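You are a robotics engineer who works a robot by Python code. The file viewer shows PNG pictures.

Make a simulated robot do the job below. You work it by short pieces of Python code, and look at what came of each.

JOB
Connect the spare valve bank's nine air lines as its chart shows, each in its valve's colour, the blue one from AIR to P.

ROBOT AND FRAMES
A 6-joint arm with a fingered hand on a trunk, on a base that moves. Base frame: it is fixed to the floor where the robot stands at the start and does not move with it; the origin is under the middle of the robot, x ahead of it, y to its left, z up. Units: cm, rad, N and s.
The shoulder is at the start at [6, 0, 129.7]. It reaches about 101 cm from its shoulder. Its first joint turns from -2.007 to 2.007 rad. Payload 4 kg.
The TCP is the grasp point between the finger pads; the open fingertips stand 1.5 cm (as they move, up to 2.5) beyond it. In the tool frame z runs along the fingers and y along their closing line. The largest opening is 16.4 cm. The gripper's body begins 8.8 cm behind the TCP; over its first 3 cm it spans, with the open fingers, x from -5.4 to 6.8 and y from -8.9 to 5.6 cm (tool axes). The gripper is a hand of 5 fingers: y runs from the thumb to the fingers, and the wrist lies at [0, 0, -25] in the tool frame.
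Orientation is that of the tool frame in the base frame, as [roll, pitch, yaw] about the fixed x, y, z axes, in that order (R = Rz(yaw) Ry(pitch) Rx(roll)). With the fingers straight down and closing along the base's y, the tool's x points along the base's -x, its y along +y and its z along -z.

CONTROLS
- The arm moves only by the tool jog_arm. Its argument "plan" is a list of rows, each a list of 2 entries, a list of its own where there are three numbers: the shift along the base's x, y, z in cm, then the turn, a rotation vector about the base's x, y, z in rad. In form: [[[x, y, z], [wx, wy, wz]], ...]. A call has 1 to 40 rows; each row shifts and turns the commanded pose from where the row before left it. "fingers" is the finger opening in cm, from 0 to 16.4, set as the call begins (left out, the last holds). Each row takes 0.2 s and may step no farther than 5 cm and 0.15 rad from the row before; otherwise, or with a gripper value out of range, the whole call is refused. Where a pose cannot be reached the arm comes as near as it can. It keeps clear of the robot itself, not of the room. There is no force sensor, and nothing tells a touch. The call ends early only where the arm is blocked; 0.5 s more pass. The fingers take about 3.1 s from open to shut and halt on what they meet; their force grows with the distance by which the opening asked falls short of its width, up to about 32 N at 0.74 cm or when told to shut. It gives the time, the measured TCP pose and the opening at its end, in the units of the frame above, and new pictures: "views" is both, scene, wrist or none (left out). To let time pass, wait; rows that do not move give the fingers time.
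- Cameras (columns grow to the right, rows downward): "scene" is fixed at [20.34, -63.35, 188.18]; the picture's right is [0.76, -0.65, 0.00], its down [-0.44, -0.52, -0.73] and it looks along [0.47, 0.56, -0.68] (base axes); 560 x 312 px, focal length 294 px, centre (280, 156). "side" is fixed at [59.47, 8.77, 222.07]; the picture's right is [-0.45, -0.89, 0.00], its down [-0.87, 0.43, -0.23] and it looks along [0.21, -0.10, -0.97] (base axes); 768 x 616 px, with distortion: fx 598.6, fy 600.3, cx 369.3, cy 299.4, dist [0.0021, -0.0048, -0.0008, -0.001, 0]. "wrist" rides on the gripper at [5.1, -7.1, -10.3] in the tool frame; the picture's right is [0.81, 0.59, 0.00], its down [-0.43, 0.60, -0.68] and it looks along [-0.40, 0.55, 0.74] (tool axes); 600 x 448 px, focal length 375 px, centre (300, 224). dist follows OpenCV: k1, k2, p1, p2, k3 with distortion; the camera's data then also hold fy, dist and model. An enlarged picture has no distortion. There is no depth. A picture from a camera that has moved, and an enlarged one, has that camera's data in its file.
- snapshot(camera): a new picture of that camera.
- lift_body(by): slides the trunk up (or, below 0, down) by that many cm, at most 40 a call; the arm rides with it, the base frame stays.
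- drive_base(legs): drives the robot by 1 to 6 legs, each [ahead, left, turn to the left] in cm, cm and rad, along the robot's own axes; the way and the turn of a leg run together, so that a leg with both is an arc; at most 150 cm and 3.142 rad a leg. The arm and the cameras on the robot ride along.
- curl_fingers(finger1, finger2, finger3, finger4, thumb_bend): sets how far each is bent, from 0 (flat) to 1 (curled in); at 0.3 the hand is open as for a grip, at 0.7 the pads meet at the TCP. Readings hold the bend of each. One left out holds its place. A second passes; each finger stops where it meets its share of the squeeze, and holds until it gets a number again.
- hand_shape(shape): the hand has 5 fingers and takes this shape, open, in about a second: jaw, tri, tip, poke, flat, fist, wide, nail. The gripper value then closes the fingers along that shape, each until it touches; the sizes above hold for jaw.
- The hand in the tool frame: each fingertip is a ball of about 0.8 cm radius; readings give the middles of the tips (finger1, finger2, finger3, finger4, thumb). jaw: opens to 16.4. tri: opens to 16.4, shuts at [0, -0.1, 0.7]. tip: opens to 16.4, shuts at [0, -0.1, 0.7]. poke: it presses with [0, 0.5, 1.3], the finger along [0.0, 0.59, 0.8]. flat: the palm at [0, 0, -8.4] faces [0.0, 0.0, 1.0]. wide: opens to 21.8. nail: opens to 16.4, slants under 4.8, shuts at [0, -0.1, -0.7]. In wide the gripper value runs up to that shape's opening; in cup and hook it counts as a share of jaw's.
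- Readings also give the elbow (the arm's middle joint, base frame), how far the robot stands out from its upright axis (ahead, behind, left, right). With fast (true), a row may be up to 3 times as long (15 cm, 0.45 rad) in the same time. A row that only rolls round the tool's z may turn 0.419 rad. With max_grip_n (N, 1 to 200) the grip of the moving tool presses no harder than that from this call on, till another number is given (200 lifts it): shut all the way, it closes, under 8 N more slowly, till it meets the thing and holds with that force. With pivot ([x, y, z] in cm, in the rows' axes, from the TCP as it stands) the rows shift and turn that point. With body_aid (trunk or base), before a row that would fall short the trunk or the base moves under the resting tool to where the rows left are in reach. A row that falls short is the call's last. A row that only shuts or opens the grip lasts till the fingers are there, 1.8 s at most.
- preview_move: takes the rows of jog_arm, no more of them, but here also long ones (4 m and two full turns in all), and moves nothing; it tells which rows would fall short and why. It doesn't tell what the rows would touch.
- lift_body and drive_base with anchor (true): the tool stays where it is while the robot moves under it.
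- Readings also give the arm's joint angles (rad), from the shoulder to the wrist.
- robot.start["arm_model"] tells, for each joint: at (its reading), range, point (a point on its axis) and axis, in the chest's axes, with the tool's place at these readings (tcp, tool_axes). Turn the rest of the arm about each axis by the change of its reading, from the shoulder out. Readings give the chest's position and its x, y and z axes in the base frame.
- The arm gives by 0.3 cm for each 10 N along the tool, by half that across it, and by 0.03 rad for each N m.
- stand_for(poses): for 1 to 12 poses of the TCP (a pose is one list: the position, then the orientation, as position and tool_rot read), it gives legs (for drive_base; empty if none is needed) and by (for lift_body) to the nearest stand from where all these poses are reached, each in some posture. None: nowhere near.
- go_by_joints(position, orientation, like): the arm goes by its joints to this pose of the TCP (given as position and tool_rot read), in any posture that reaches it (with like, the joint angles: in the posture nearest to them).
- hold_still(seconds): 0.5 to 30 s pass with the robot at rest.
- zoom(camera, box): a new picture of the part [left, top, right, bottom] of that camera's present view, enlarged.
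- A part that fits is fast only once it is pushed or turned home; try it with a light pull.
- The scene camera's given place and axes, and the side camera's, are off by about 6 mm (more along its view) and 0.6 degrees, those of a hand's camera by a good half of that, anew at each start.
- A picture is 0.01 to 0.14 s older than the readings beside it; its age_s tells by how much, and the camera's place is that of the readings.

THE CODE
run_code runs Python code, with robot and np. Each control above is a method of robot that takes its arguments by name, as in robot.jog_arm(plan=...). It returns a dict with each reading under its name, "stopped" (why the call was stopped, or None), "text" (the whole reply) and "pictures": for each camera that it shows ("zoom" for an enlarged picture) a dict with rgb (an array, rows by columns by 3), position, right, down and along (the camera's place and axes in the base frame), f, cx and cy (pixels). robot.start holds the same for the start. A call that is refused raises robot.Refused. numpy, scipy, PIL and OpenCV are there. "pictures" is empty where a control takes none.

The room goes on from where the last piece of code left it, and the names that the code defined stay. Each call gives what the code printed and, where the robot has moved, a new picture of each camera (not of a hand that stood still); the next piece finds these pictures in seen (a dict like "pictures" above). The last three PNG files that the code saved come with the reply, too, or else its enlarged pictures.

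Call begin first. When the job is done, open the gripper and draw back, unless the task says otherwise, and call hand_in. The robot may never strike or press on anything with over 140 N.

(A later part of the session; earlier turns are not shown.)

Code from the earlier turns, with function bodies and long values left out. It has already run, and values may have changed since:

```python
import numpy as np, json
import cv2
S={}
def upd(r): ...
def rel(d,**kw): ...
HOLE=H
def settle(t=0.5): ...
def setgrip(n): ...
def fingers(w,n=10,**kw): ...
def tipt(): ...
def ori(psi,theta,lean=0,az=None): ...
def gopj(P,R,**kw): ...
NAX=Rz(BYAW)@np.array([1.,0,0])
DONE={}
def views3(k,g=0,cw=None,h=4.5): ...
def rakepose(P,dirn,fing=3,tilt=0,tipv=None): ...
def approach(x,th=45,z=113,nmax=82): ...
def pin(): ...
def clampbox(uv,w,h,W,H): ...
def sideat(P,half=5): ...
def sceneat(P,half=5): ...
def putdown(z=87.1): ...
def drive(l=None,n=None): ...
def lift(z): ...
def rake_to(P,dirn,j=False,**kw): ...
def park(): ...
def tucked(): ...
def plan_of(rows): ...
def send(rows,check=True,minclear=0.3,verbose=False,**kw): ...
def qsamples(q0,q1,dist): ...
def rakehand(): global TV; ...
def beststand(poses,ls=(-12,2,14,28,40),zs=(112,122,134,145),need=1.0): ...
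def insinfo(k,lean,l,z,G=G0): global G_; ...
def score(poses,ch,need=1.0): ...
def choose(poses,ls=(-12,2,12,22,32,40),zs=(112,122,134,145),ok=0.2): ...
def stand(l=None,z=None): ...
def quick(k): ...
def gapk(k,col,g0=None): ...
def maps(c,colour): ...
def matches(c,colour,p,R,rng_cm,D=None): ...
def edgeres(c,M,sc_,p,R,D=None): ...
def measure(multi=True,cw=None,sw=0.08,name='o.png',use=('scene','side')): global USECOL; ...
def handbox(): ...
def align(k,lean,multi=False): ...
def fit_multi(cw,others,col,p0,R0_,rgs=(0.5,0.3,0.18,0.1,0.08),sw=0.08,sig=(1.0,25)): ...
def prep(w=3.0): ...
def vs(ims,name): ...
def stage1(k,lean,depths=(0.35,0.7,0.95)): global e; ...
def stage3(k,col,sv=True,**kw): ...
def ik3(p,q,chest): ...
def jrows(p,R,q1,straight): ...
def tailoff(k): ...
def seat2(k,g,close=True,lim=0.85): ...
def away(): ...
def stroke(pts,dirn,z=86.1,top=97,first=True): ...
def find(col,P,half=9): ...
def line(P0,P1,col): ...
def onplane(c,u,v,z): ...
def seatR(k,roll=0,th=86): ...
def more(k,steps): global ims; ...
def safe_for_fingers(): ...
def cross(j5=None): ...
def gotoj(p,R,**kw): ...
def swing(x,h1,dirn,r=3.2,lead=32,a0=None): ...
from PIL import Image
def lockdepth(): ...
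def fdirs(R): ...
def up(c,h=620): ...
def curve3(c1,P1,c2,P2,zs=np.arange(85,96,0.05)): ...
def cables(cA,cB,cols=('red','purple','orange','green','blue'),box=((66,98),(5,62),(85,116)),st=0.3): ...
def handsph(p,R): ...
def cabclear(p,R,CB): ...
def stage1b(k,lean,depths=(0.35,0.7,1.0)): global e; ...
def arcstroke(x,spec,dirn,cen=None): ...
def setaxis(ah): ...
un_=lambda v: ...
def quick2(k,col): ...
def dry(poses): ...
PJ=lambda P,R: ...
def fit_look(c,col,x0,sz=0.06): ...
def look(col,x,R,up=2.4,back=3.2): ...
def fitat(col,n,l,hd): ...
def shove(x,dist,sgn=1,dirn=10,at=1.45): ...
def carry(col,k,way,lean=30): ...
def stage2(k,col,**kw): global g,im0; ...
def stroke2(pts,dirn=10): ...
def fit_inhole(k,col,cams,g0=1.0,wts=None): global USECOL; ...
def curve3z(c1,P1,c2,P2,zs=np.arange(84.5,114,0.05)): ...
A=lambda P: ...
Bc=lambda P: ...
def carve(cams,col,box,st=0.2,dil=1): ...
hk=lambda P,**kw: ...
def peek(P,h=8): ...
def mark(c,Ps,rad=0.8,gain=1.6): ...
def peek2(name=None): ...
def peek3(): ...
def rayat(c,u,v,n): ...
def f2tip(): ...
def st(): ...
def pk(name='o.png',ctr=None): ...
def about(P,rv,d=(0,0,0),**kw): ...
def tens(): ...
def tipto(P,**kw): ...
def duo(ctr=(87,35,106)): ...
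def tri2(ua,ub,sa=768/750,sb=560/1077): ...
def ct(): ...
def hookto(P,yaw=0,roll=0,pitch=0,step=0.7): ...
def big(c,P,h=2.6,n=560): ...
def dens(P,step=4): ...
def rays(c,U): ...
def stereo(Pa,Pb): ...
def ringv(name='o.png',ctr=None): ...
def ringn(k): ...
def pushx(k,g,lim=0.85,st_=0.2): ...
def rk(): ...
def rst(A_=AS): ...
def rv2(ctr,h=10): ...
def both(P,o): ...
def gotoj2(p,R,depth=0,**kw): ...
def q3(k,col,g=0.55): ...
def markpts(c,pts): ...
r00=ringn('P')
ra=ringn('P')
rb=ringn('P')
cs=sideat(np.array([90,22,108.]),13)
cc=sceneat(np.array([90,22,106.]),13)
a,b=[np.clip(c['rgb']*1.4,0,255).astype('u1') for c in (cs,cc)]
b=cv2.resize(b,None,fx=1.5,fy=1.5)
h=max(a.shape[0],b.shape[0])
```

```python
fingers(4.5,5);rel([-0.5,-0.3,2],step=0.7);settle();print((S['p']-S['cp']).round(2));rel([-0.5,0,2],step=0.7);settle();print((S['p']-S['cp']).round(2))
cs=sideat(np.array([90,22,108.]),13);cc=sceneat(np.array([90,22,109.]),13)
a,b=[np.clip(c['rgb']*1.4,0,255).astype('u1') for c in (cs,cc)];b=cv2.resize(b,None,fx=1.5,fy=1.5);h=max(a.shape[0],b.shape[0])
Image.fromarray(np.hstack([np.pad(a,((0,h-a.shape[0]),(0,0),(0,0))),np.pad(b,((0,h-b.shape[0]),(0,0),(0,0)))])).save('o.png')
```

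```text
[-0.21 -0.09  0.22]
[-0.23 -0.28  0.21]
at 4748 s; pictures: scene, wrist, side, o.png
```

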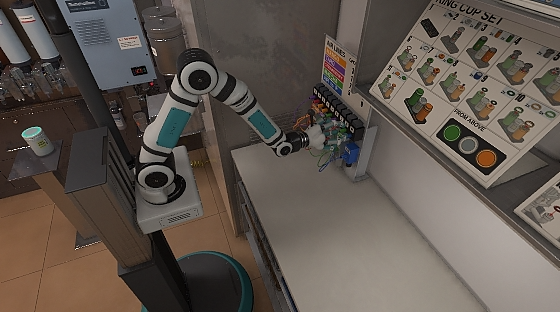

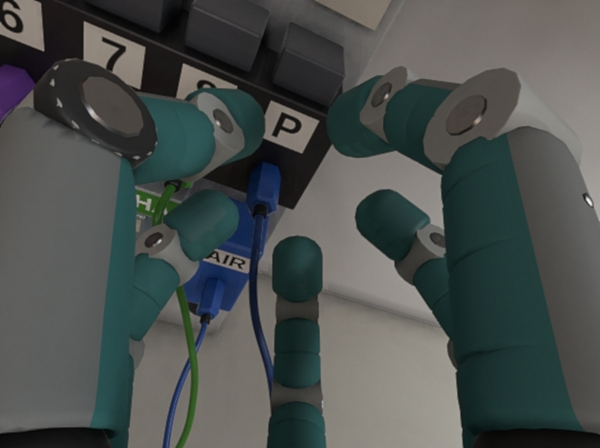

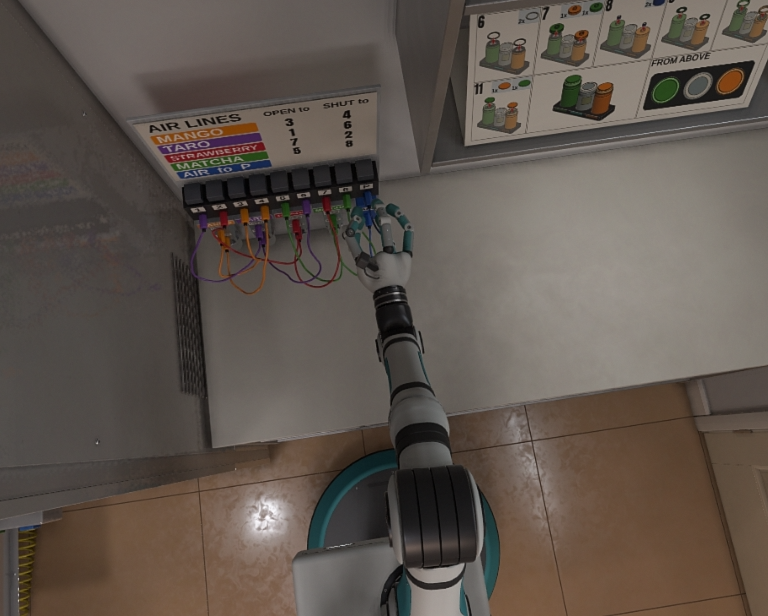

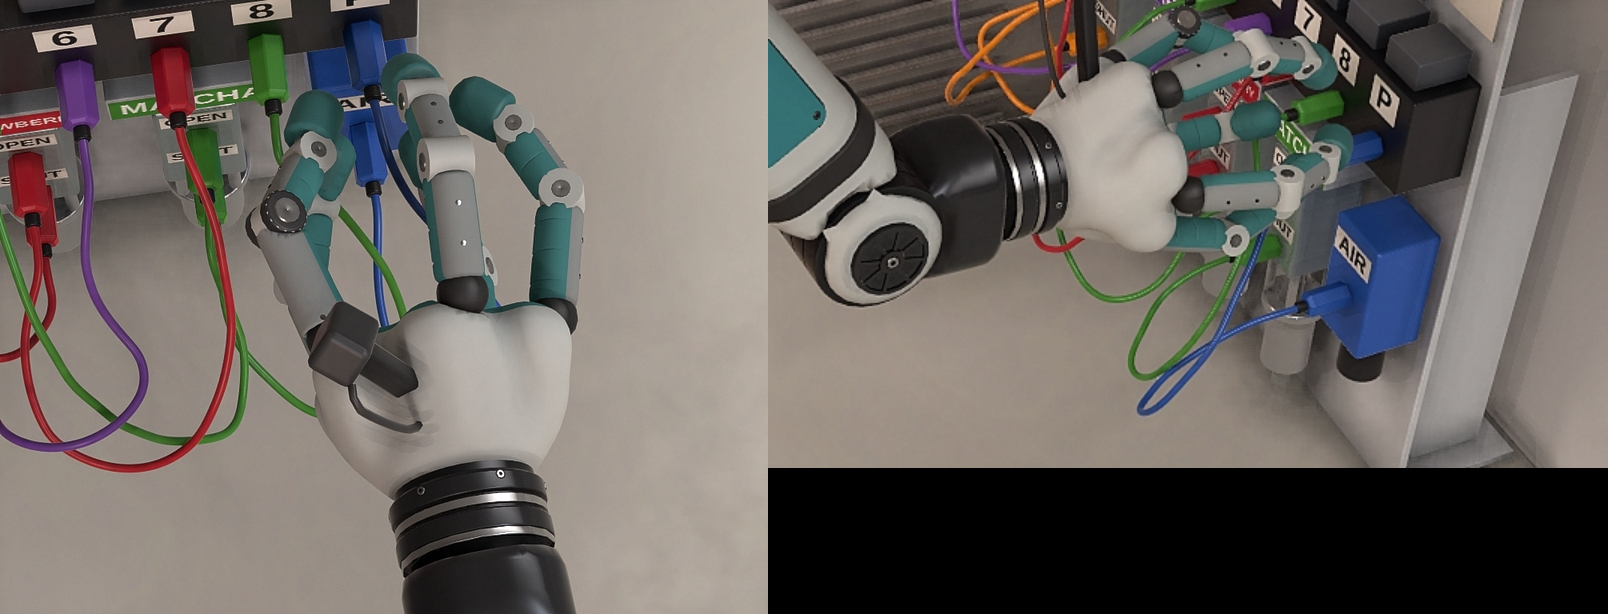

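```python
rel([-2,0,2.5],step=1.0);settle();print((S['p']-S['cp']).round(2));rel([-5,0,2],step=1.5);settle();print((S['p']-S['cp']).round(2))
gg=gapk('P','blue',0.0)
if abs(gg[0])<0.15: DONE['P']='blue'
Image.fromarray(S['gapim']).save('o.png')
```

```text
[-0.23 -0.09  0.14]
[-0.06 -0.12  0.11]
gap P (np.float64(0.0), 83, array([ 2.1, -1. , -6.9]))
at 4751 s; pictures: scene, wrist, side, o.png
```

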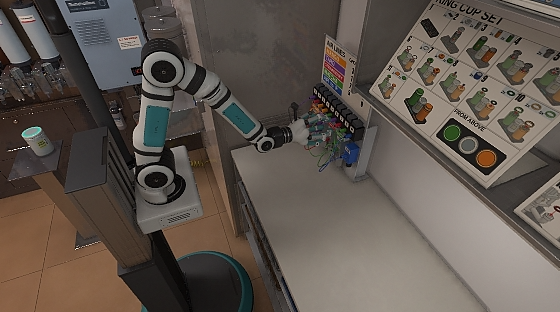

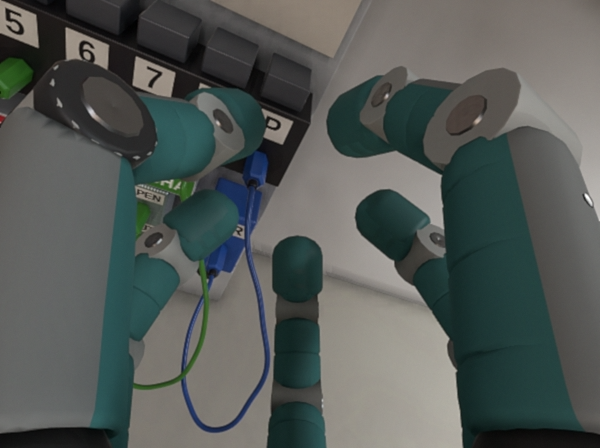

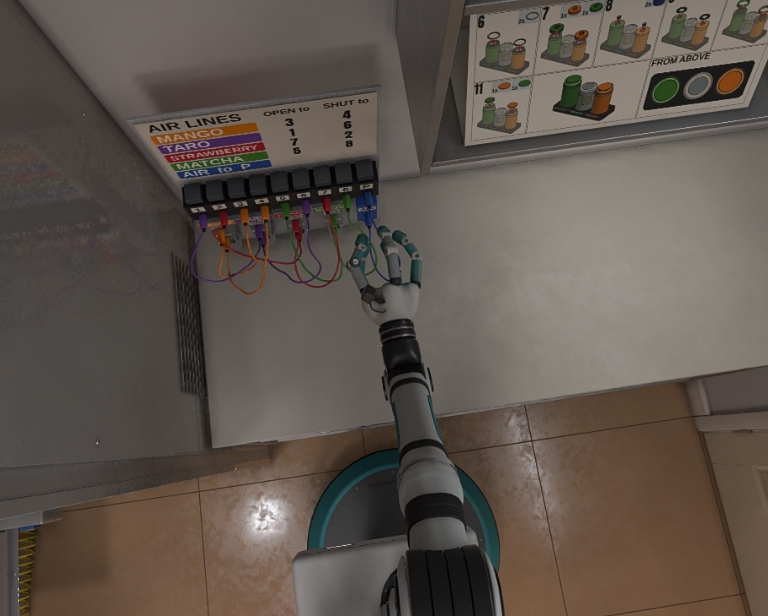

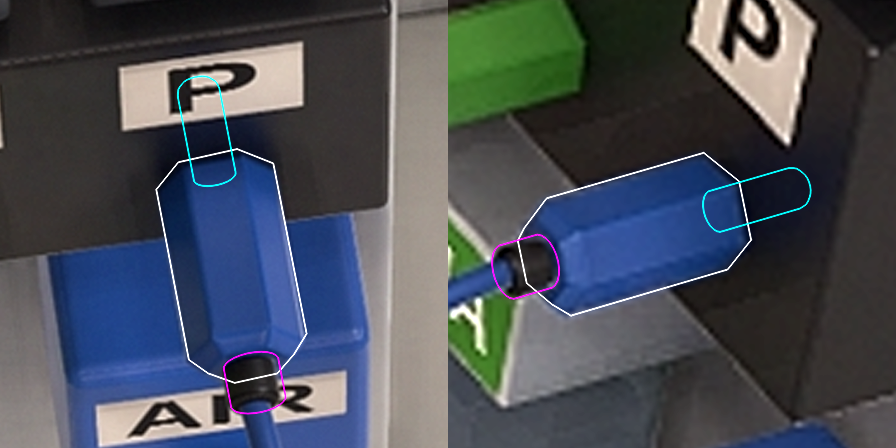

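```python
gopj([80,12,120],ori(-10,60,0),spin=True); gopj([74,-4,116],ori(-40,30,5),spin=True); settle(); print(S['q'],pin())
ims={};res={}
for k,col in DONE.items():
    res[k]=gapk(k,col,0.0);ims[k]=S['gapim'].copy()
order=['1','2','3','4','5','6','7','8','P']
def tile(keys,name):
    T=[]
    for k in keys:
        im=cv2.resize(ims[k],None,fx=0.64,fy=0.64,interpolation=cv2.INTER_AREA);cv2.putText(im,'%s %.2f'%(k,res[k][0]),(4,18),0,0.6,(255,255,0),2);T.append(im)
    Image.fromarray(np.vstack([np.hstack(T[i:i+3]) for i in range(0,9,3)])).save(name)
tile(order,'o.png')
```

```text
crossed [-0.648  0.143  1.89 ]
[0.524 0.079 0.    2.07  0.026 0.487 1.449] [ 74.  -4. 116.]
gap GS (np.float64(-0.11), 78, array([ 0. ,  1.8, 28.7]))
gap GO (np.float64(-0.01), 84, array([-0.5, -0.3, 16.7]))
gap MS (np.float64(-0.14), 54, array([-0.3,  4.8, 53.7]))
gap MO (np.float64(-0.12), 59, array([ -1. ,   3.4, -11.3]))
gap TO (np.float64(0.01), 89, array([ 1.2, -0.7, 27.2]))
gap 1 (np.float64(-0.04), 107, array([-0.5,  0.3, 43. ]))
gap SS (np.float64(-0.09), 96, array([-0.3,  1.8, 31.6]))
gap 2 (np.float64(-0.05), 78, array([ -0.2,   0.1, -13.8]))
gap 3 (np.float64(-0.06), 66, array([  1.1,   0.3, -11.2]))
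gap 4 (np.float64(-0.02), 74, array([ 0.3,  0.1, 54.2]))
gap SO (np.float64(-0.03), 118, array([ 0.3,  0.5, -7.8]))
gap 5 (np.float64(-0.01), 108, array([  1.1,  -0.8, -22. ]))
gap TS (np.float64(-0.05), 99, array([-1.4,  2. , 17.4]))
gap 6 (np.float64(0.01), 117, array([ 1.6, -2.8, 49.2]))
gap AIR (np.float64(-0.12), 54, array([  1.,   1., -31.]))
gap 7 (np.float64(0.01), 99, array([ 0.5, -3.1,  1.2]))
gap 8 (np.float64(-0.04), 128, array([-1.2,  0.5, 29.7]))
gap P (np.float64(-0.01), 86, array([ 1.8, -1. , -8. ]))
at 4759 s; pictures: scene, wrist, side, o.png
```

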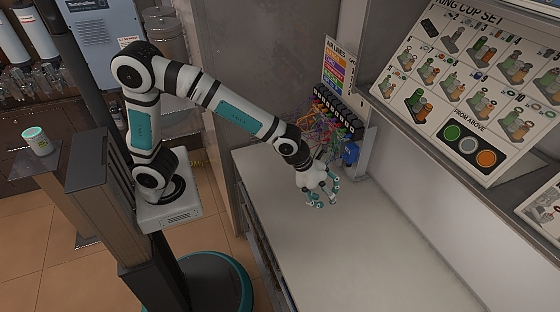

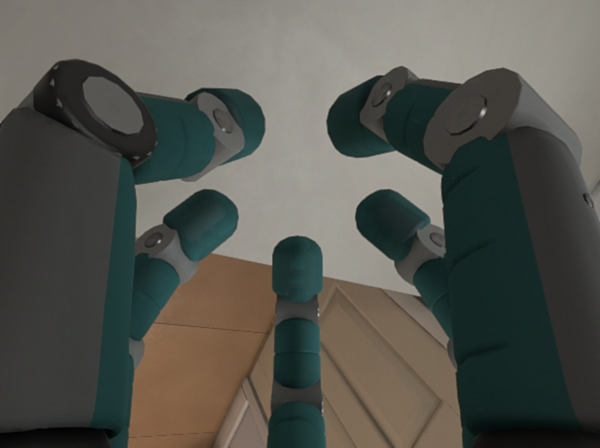

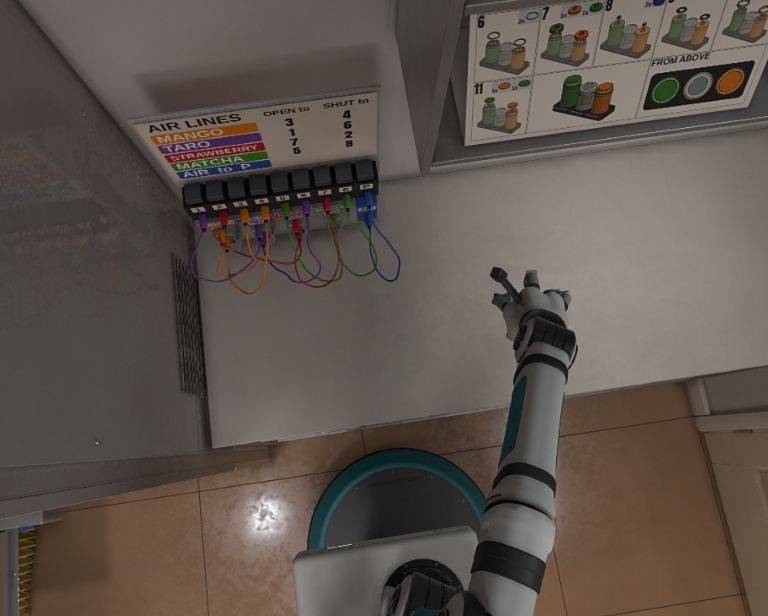

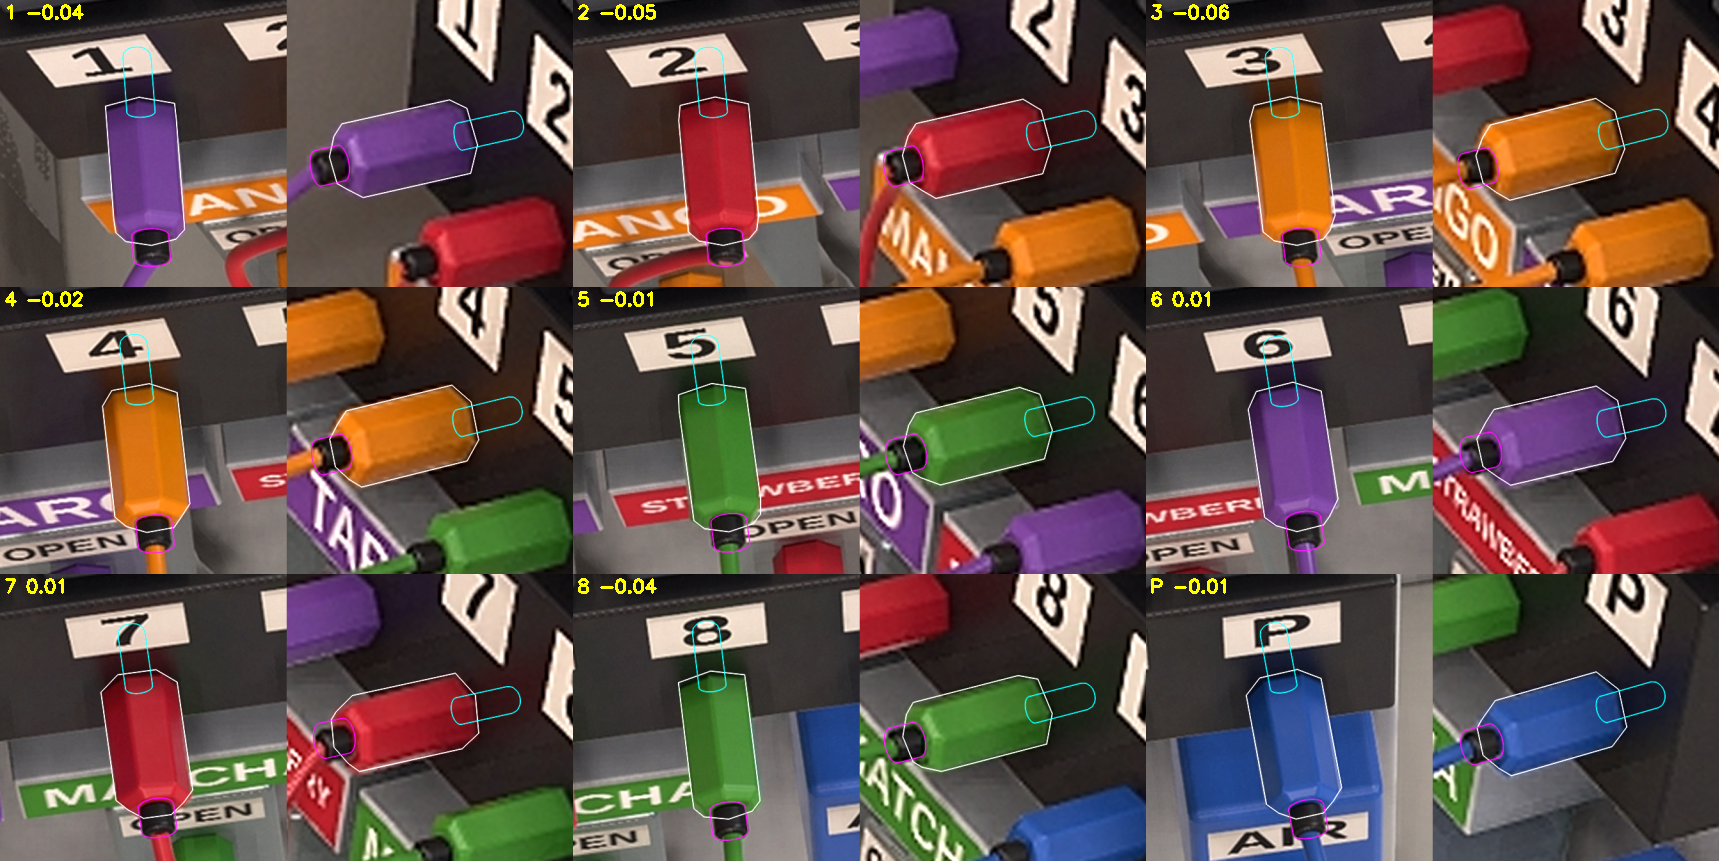

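```python
tile(['MO','MS','TO','TS','SO','SS','GO','GS','AIR'],'o.png')
```

```text
at 4759 s; pictures: o.png
```

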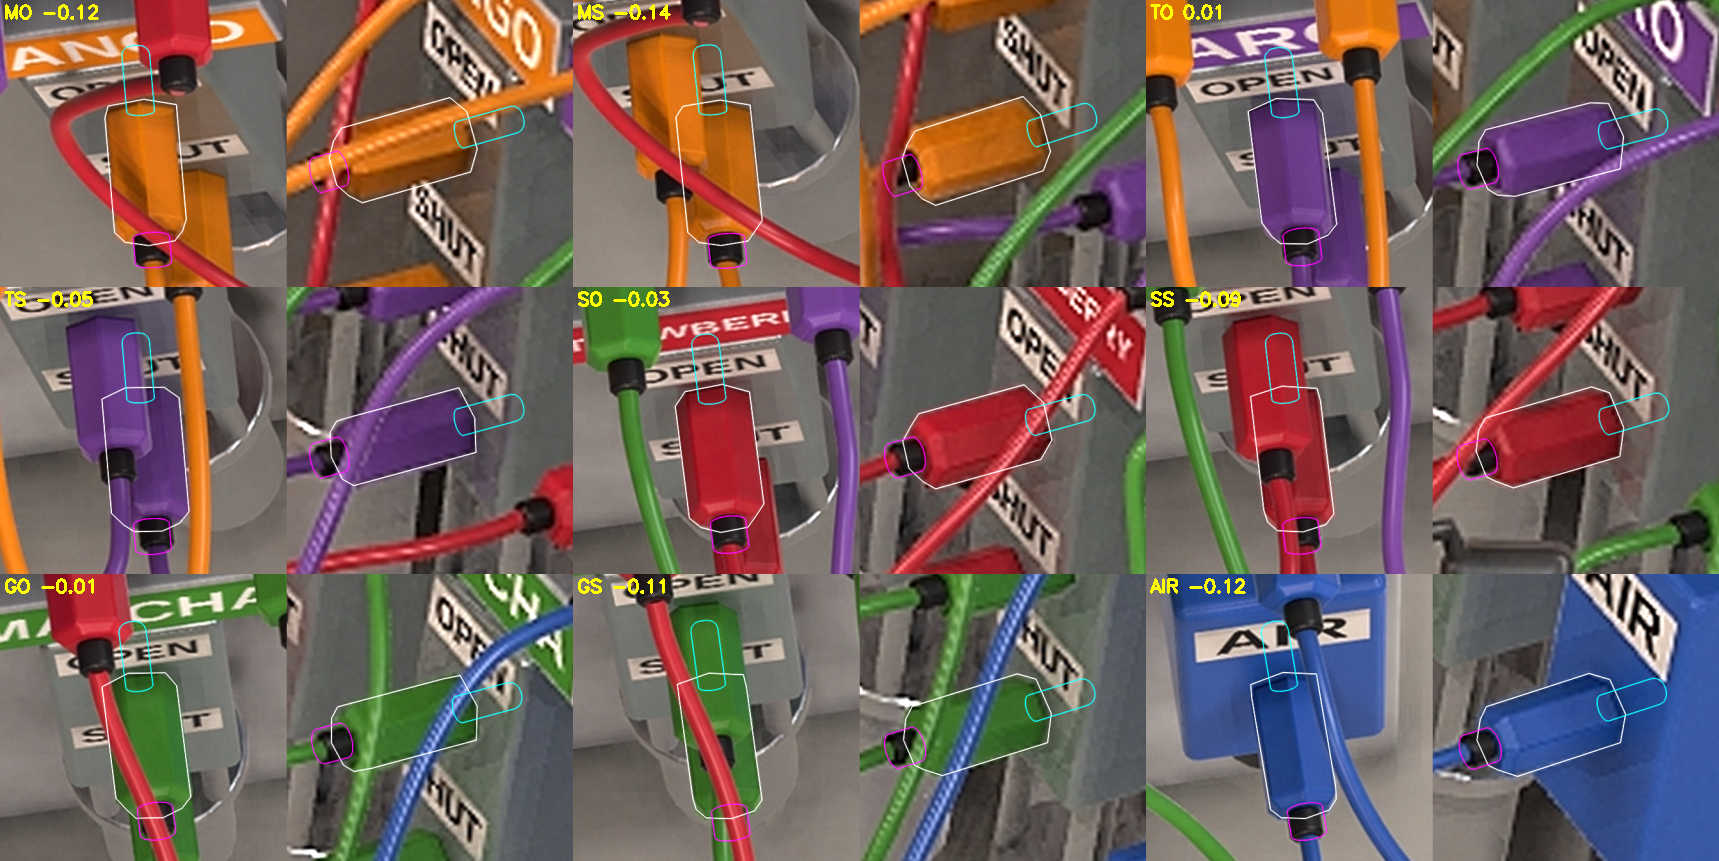

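```python
cs=sideat(np.array([95,38,108.]),21);cc=sceneat(np.array([94,37,106.]),15)
a,b=[np.clip(c['rgb']*1.4,0,255).astype('u1') for c in (cs,cc)];b=cv2.resize(b,None,fx=1.8,fy=1.8,interpolation=cv2.INTER_CUBIC);h=max(a.shape[0],b.shape[0])
Image.fromarray(np.hstack([np.pad(a,((0,h-a.shape[0]),(0,0),(0,0))),np.pad(b,((0,h-b.shape[0]),(0,0),(0,0)))])).save('o2.png')
```

```text
at 4759 s; pictures: o2.png
```

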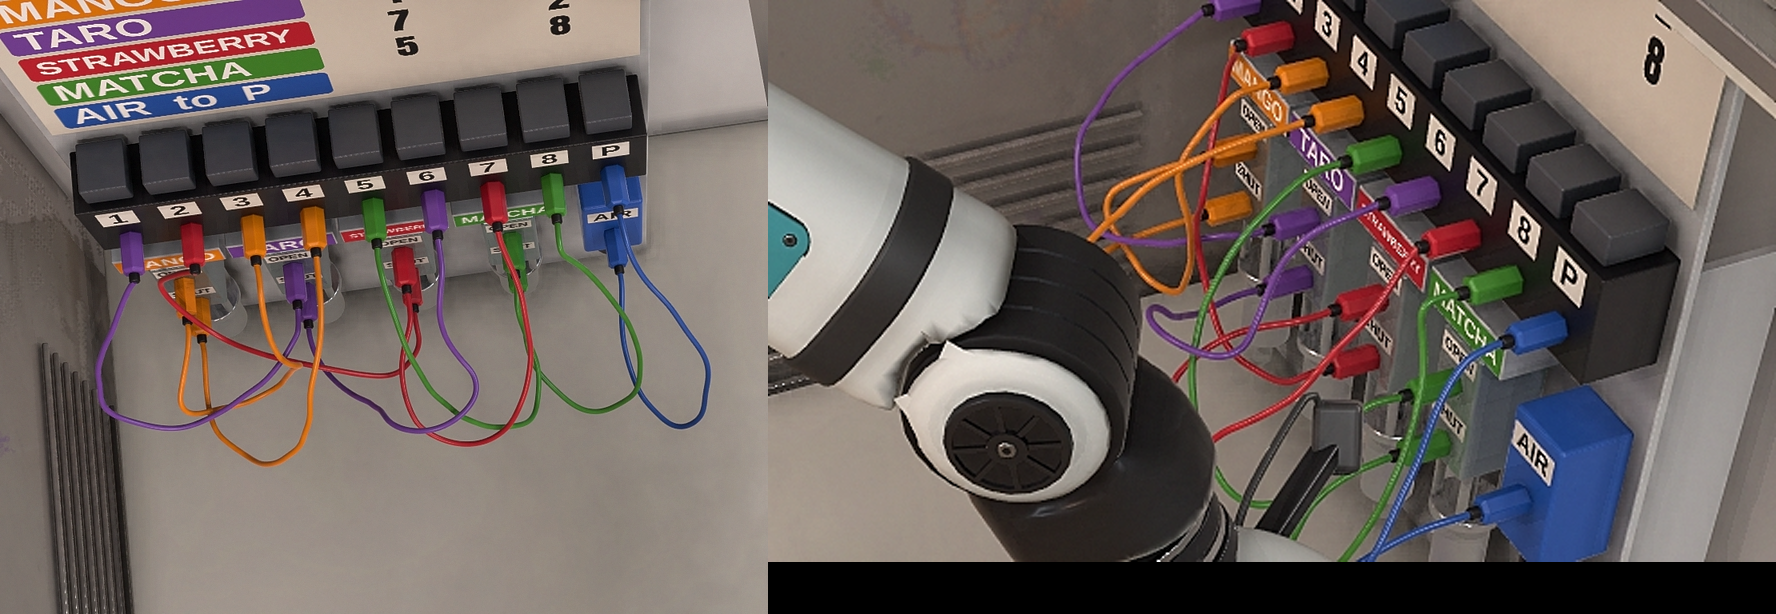

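```python
gopj([66,-14,112],ori(-55,22,5),spin=True);settle()
P2=HOLE['2']+np.array([-4,0,-1.5])
cs=sideat(P2,4.5);cc=sceneat(P2,4.5);c3=sceneat(np.array([92,38,103.]),17)
a,b,c_=[np.clip(c['rgb']*1.5,0,255).astype('u1') for c in (cs,cc,c3)];b=cv2.resize(b,None,fx=1.8,fy=1.8,interpolation=cv2.INTER_CUBIC);c_=cv2.resize(c_,None,fx=1.8,fy=1.8,interpolation=cv2.INTER_CUBIC);h=max(a.shape[0],b.shape[0])
top=np.hstack([np.pad(a,((0,h-a.shape[0]),(0,0),(0,0))),np.pad(b,((0,h-b.shape[0]),(0,0),(0,0)))])
Image.fromarray(np.vstack([top,np.pad(c_,((0,0),(0,top.shape[1]-c_.shape[1]),(0,0)))])).save('o.png')
```

```text
at 4761 s; pictures: scene, wrist, side, o.png
```

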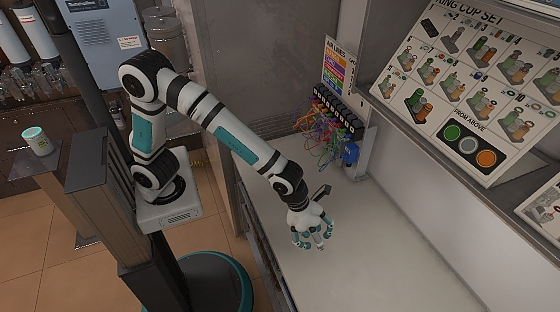

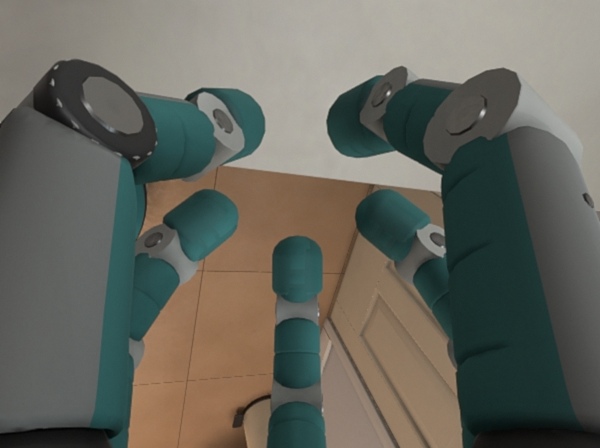

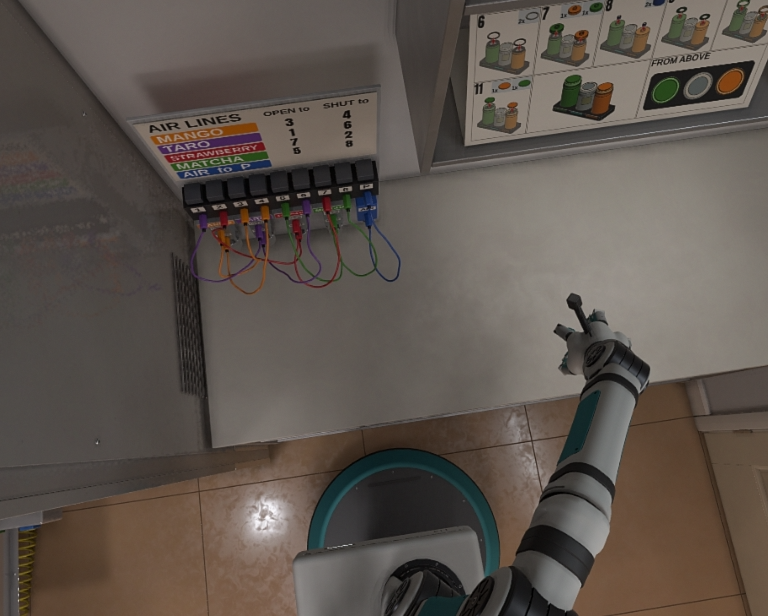

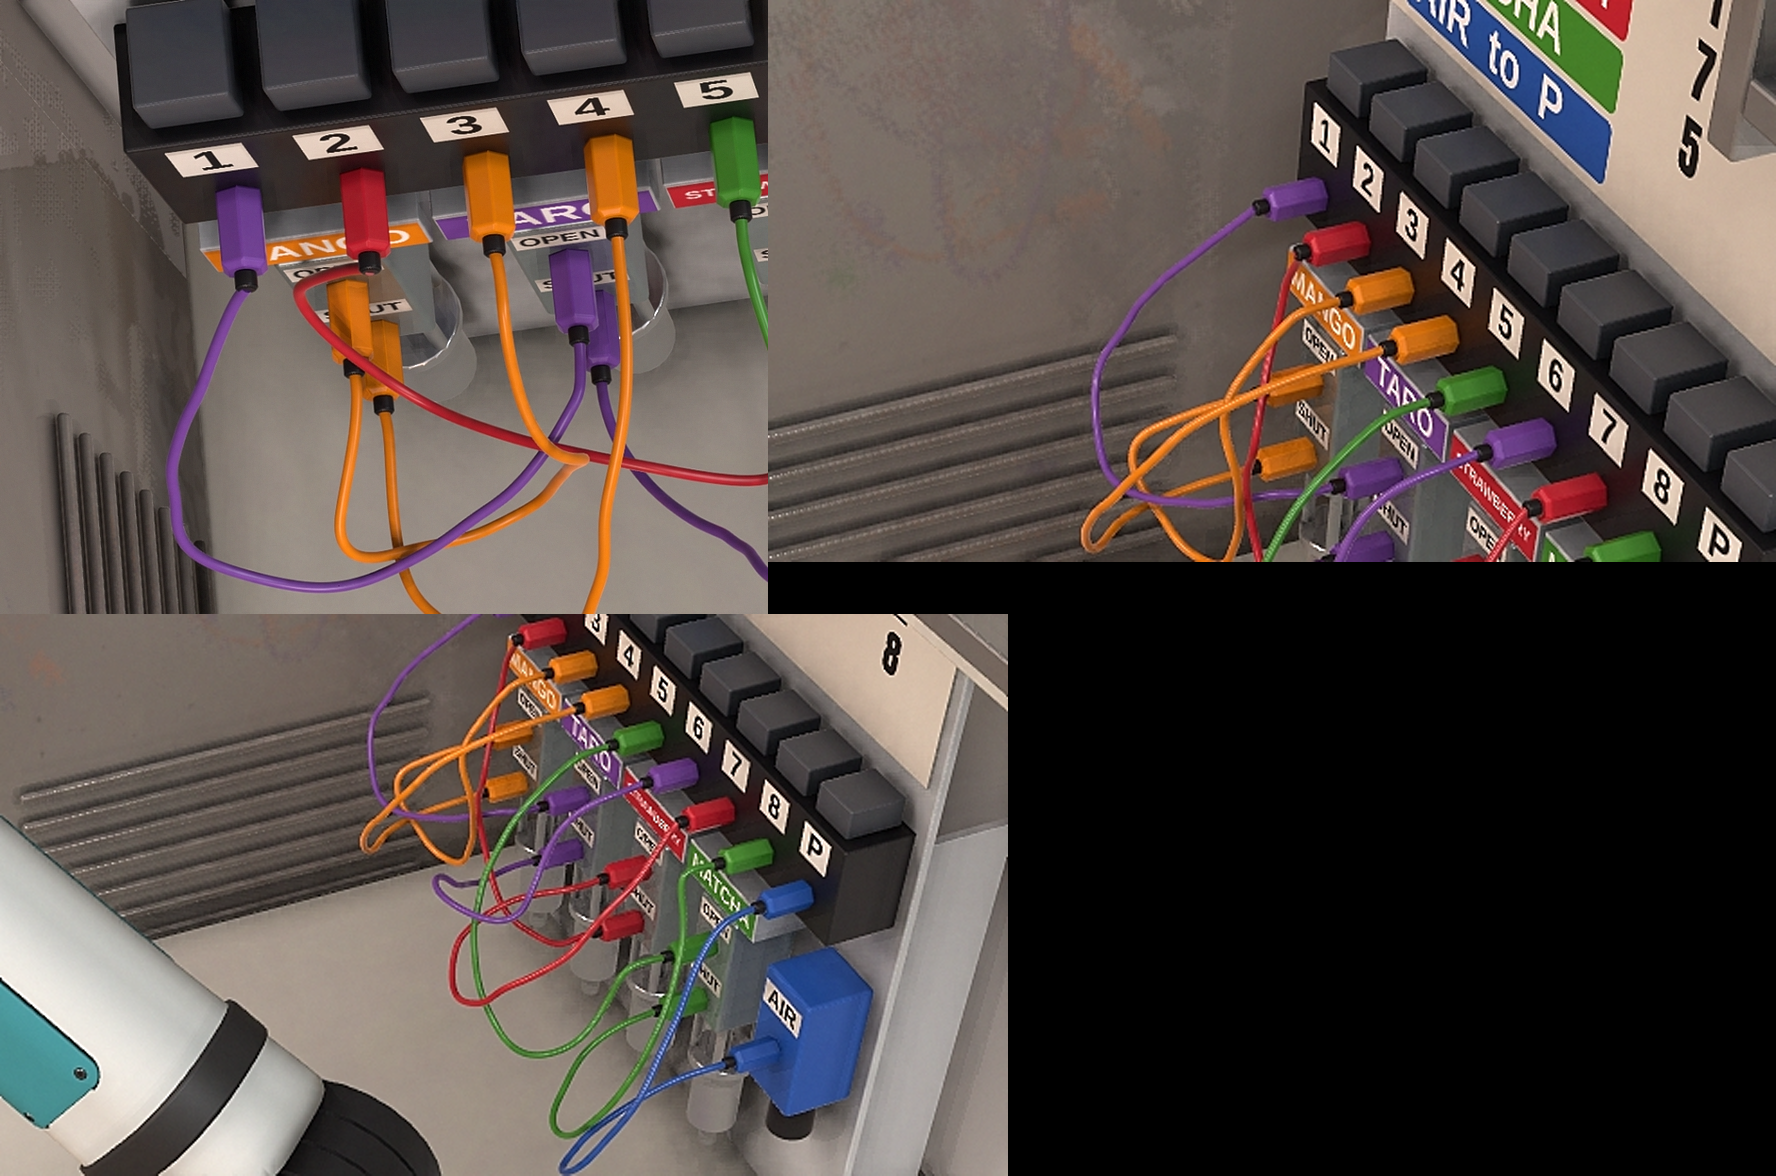

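```python
setgrip(200);fingers(12,10);rel([-6,0,4]);upd(robot.hold_still(seconds=10))
import io,contextlib
with contextlib.redirect_stdout(io.StringIO()):
    res2={k:float(gapk(k,col,0.0)[0]) for k,col in DONE.items()}
print(len(res2),res2)
ch=sideat(np.array([104,38,124.]),22)
s0=robot.start['pictures'];sc=robot.snapshot(camera='scene')['pictures']['scene']['rgb'];sd=robot.snapshot(camera='side')['pictures']['side']['rgb']
r1=np.hstack([s0['scene']['rgb'],sc]);r2=np.hstack([s0['side']['rgb'],sd]);r1=cv2.resize(r1,(r2.shape[1],int(r1.shape[0]*r2.shape[1]/r1.shape[1])))
Image.fromarray(np.vstack([r1,r2]).astype('u1')).save('o.png')
```

```text
18 {'GS': -0.1, 'GO': -0.01, 'MS': -0.12, 'MO': -0.11, 'TO': 0.0, '1': -0.04, 'SS': -0.1, '2': -0.04, '3': -0.07, '4': -0.02, 'SO': -0.03, '5': -0.01, 'TS': -0.05, '6': 0.01, 'AIR': -0.11, '7': 0.01, '8': -0.05, 'P': -0.01}
at 4777 s; pictures: scene, wrist, side, o.png
```

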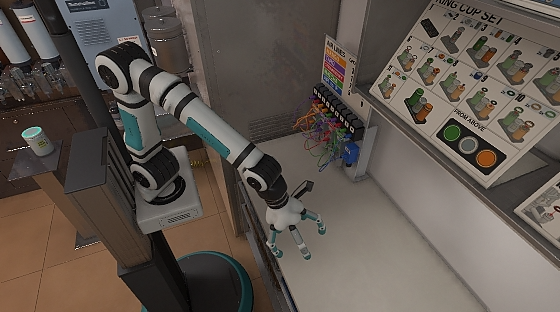

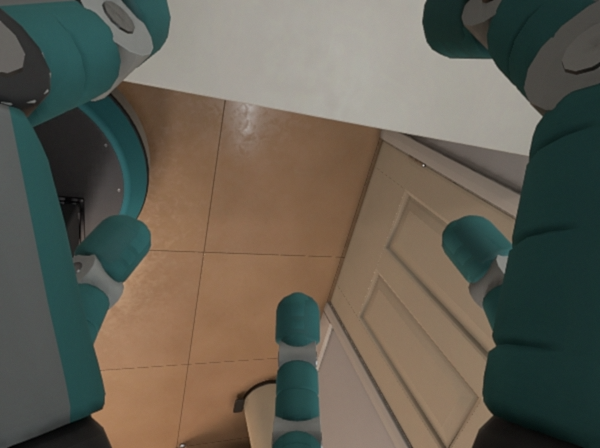

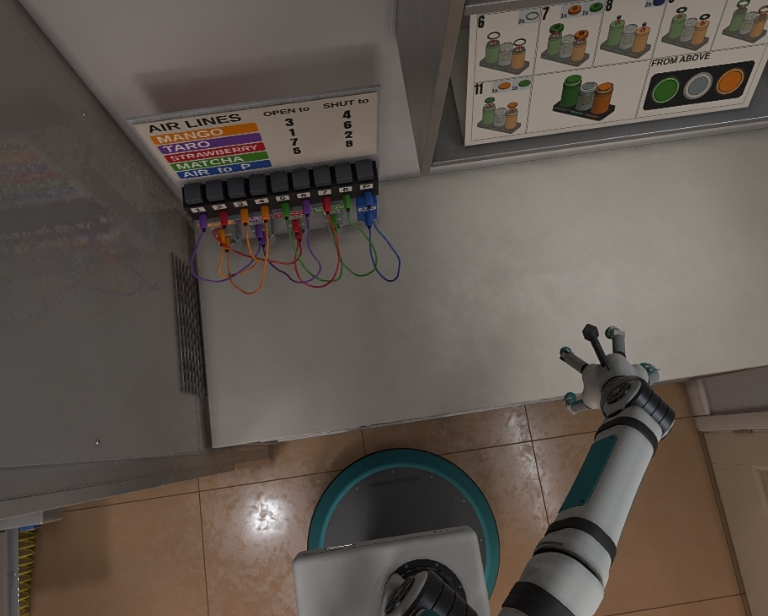

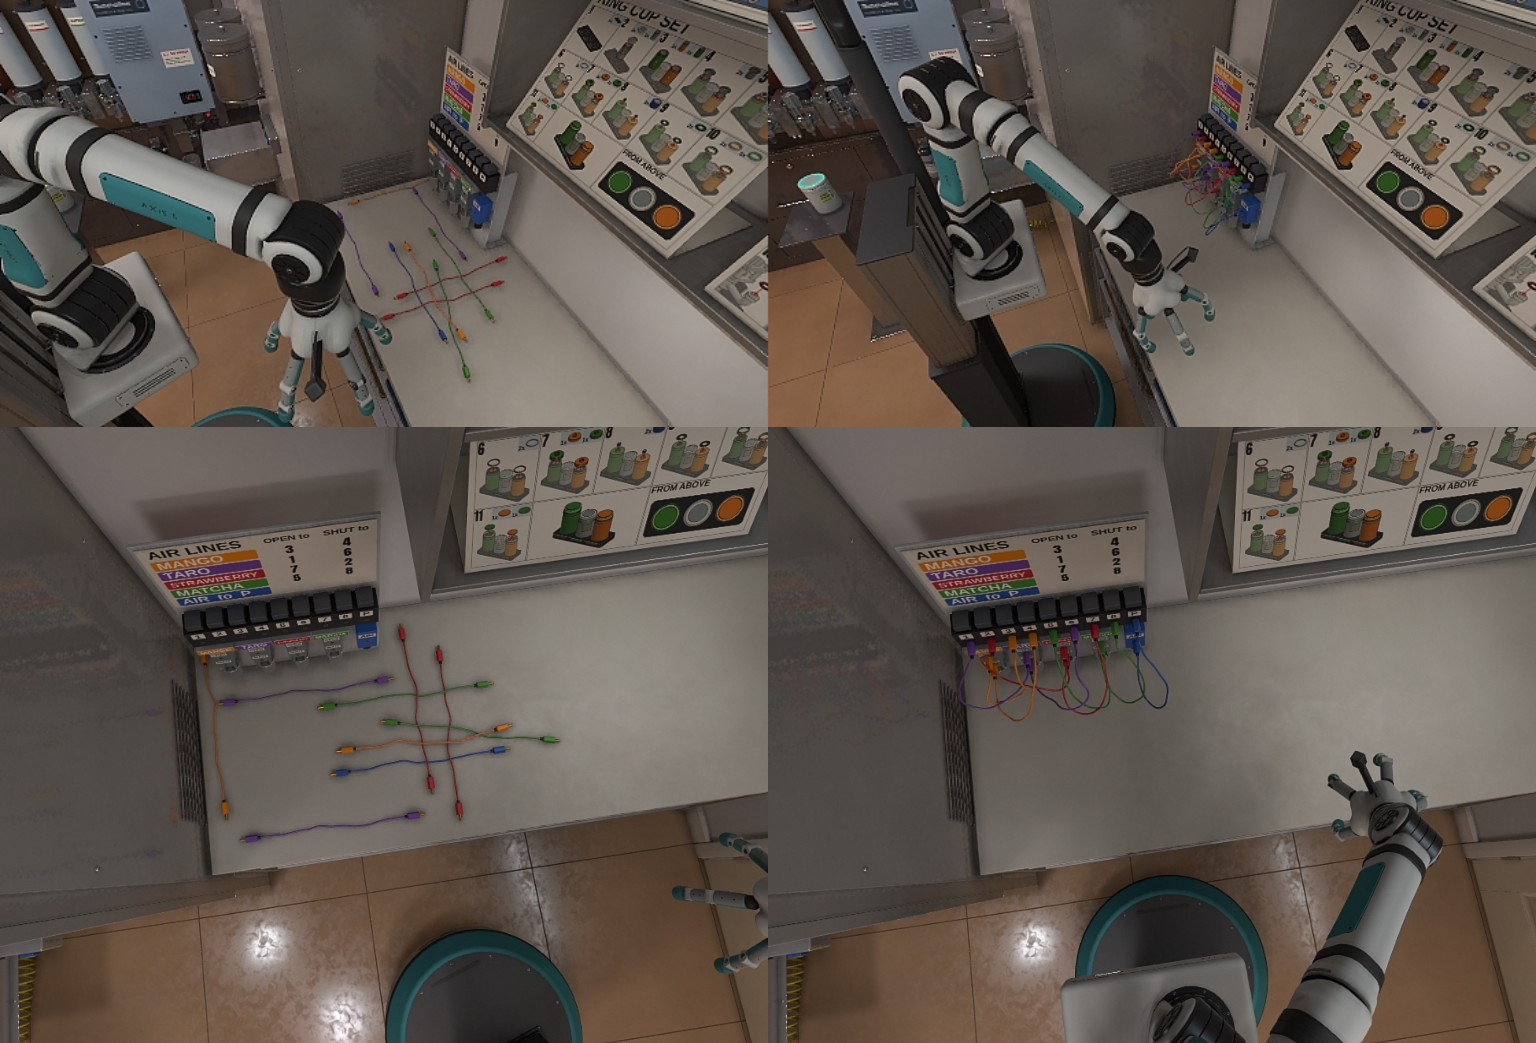

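Request:
hand_in()

```text
Handed in.
```

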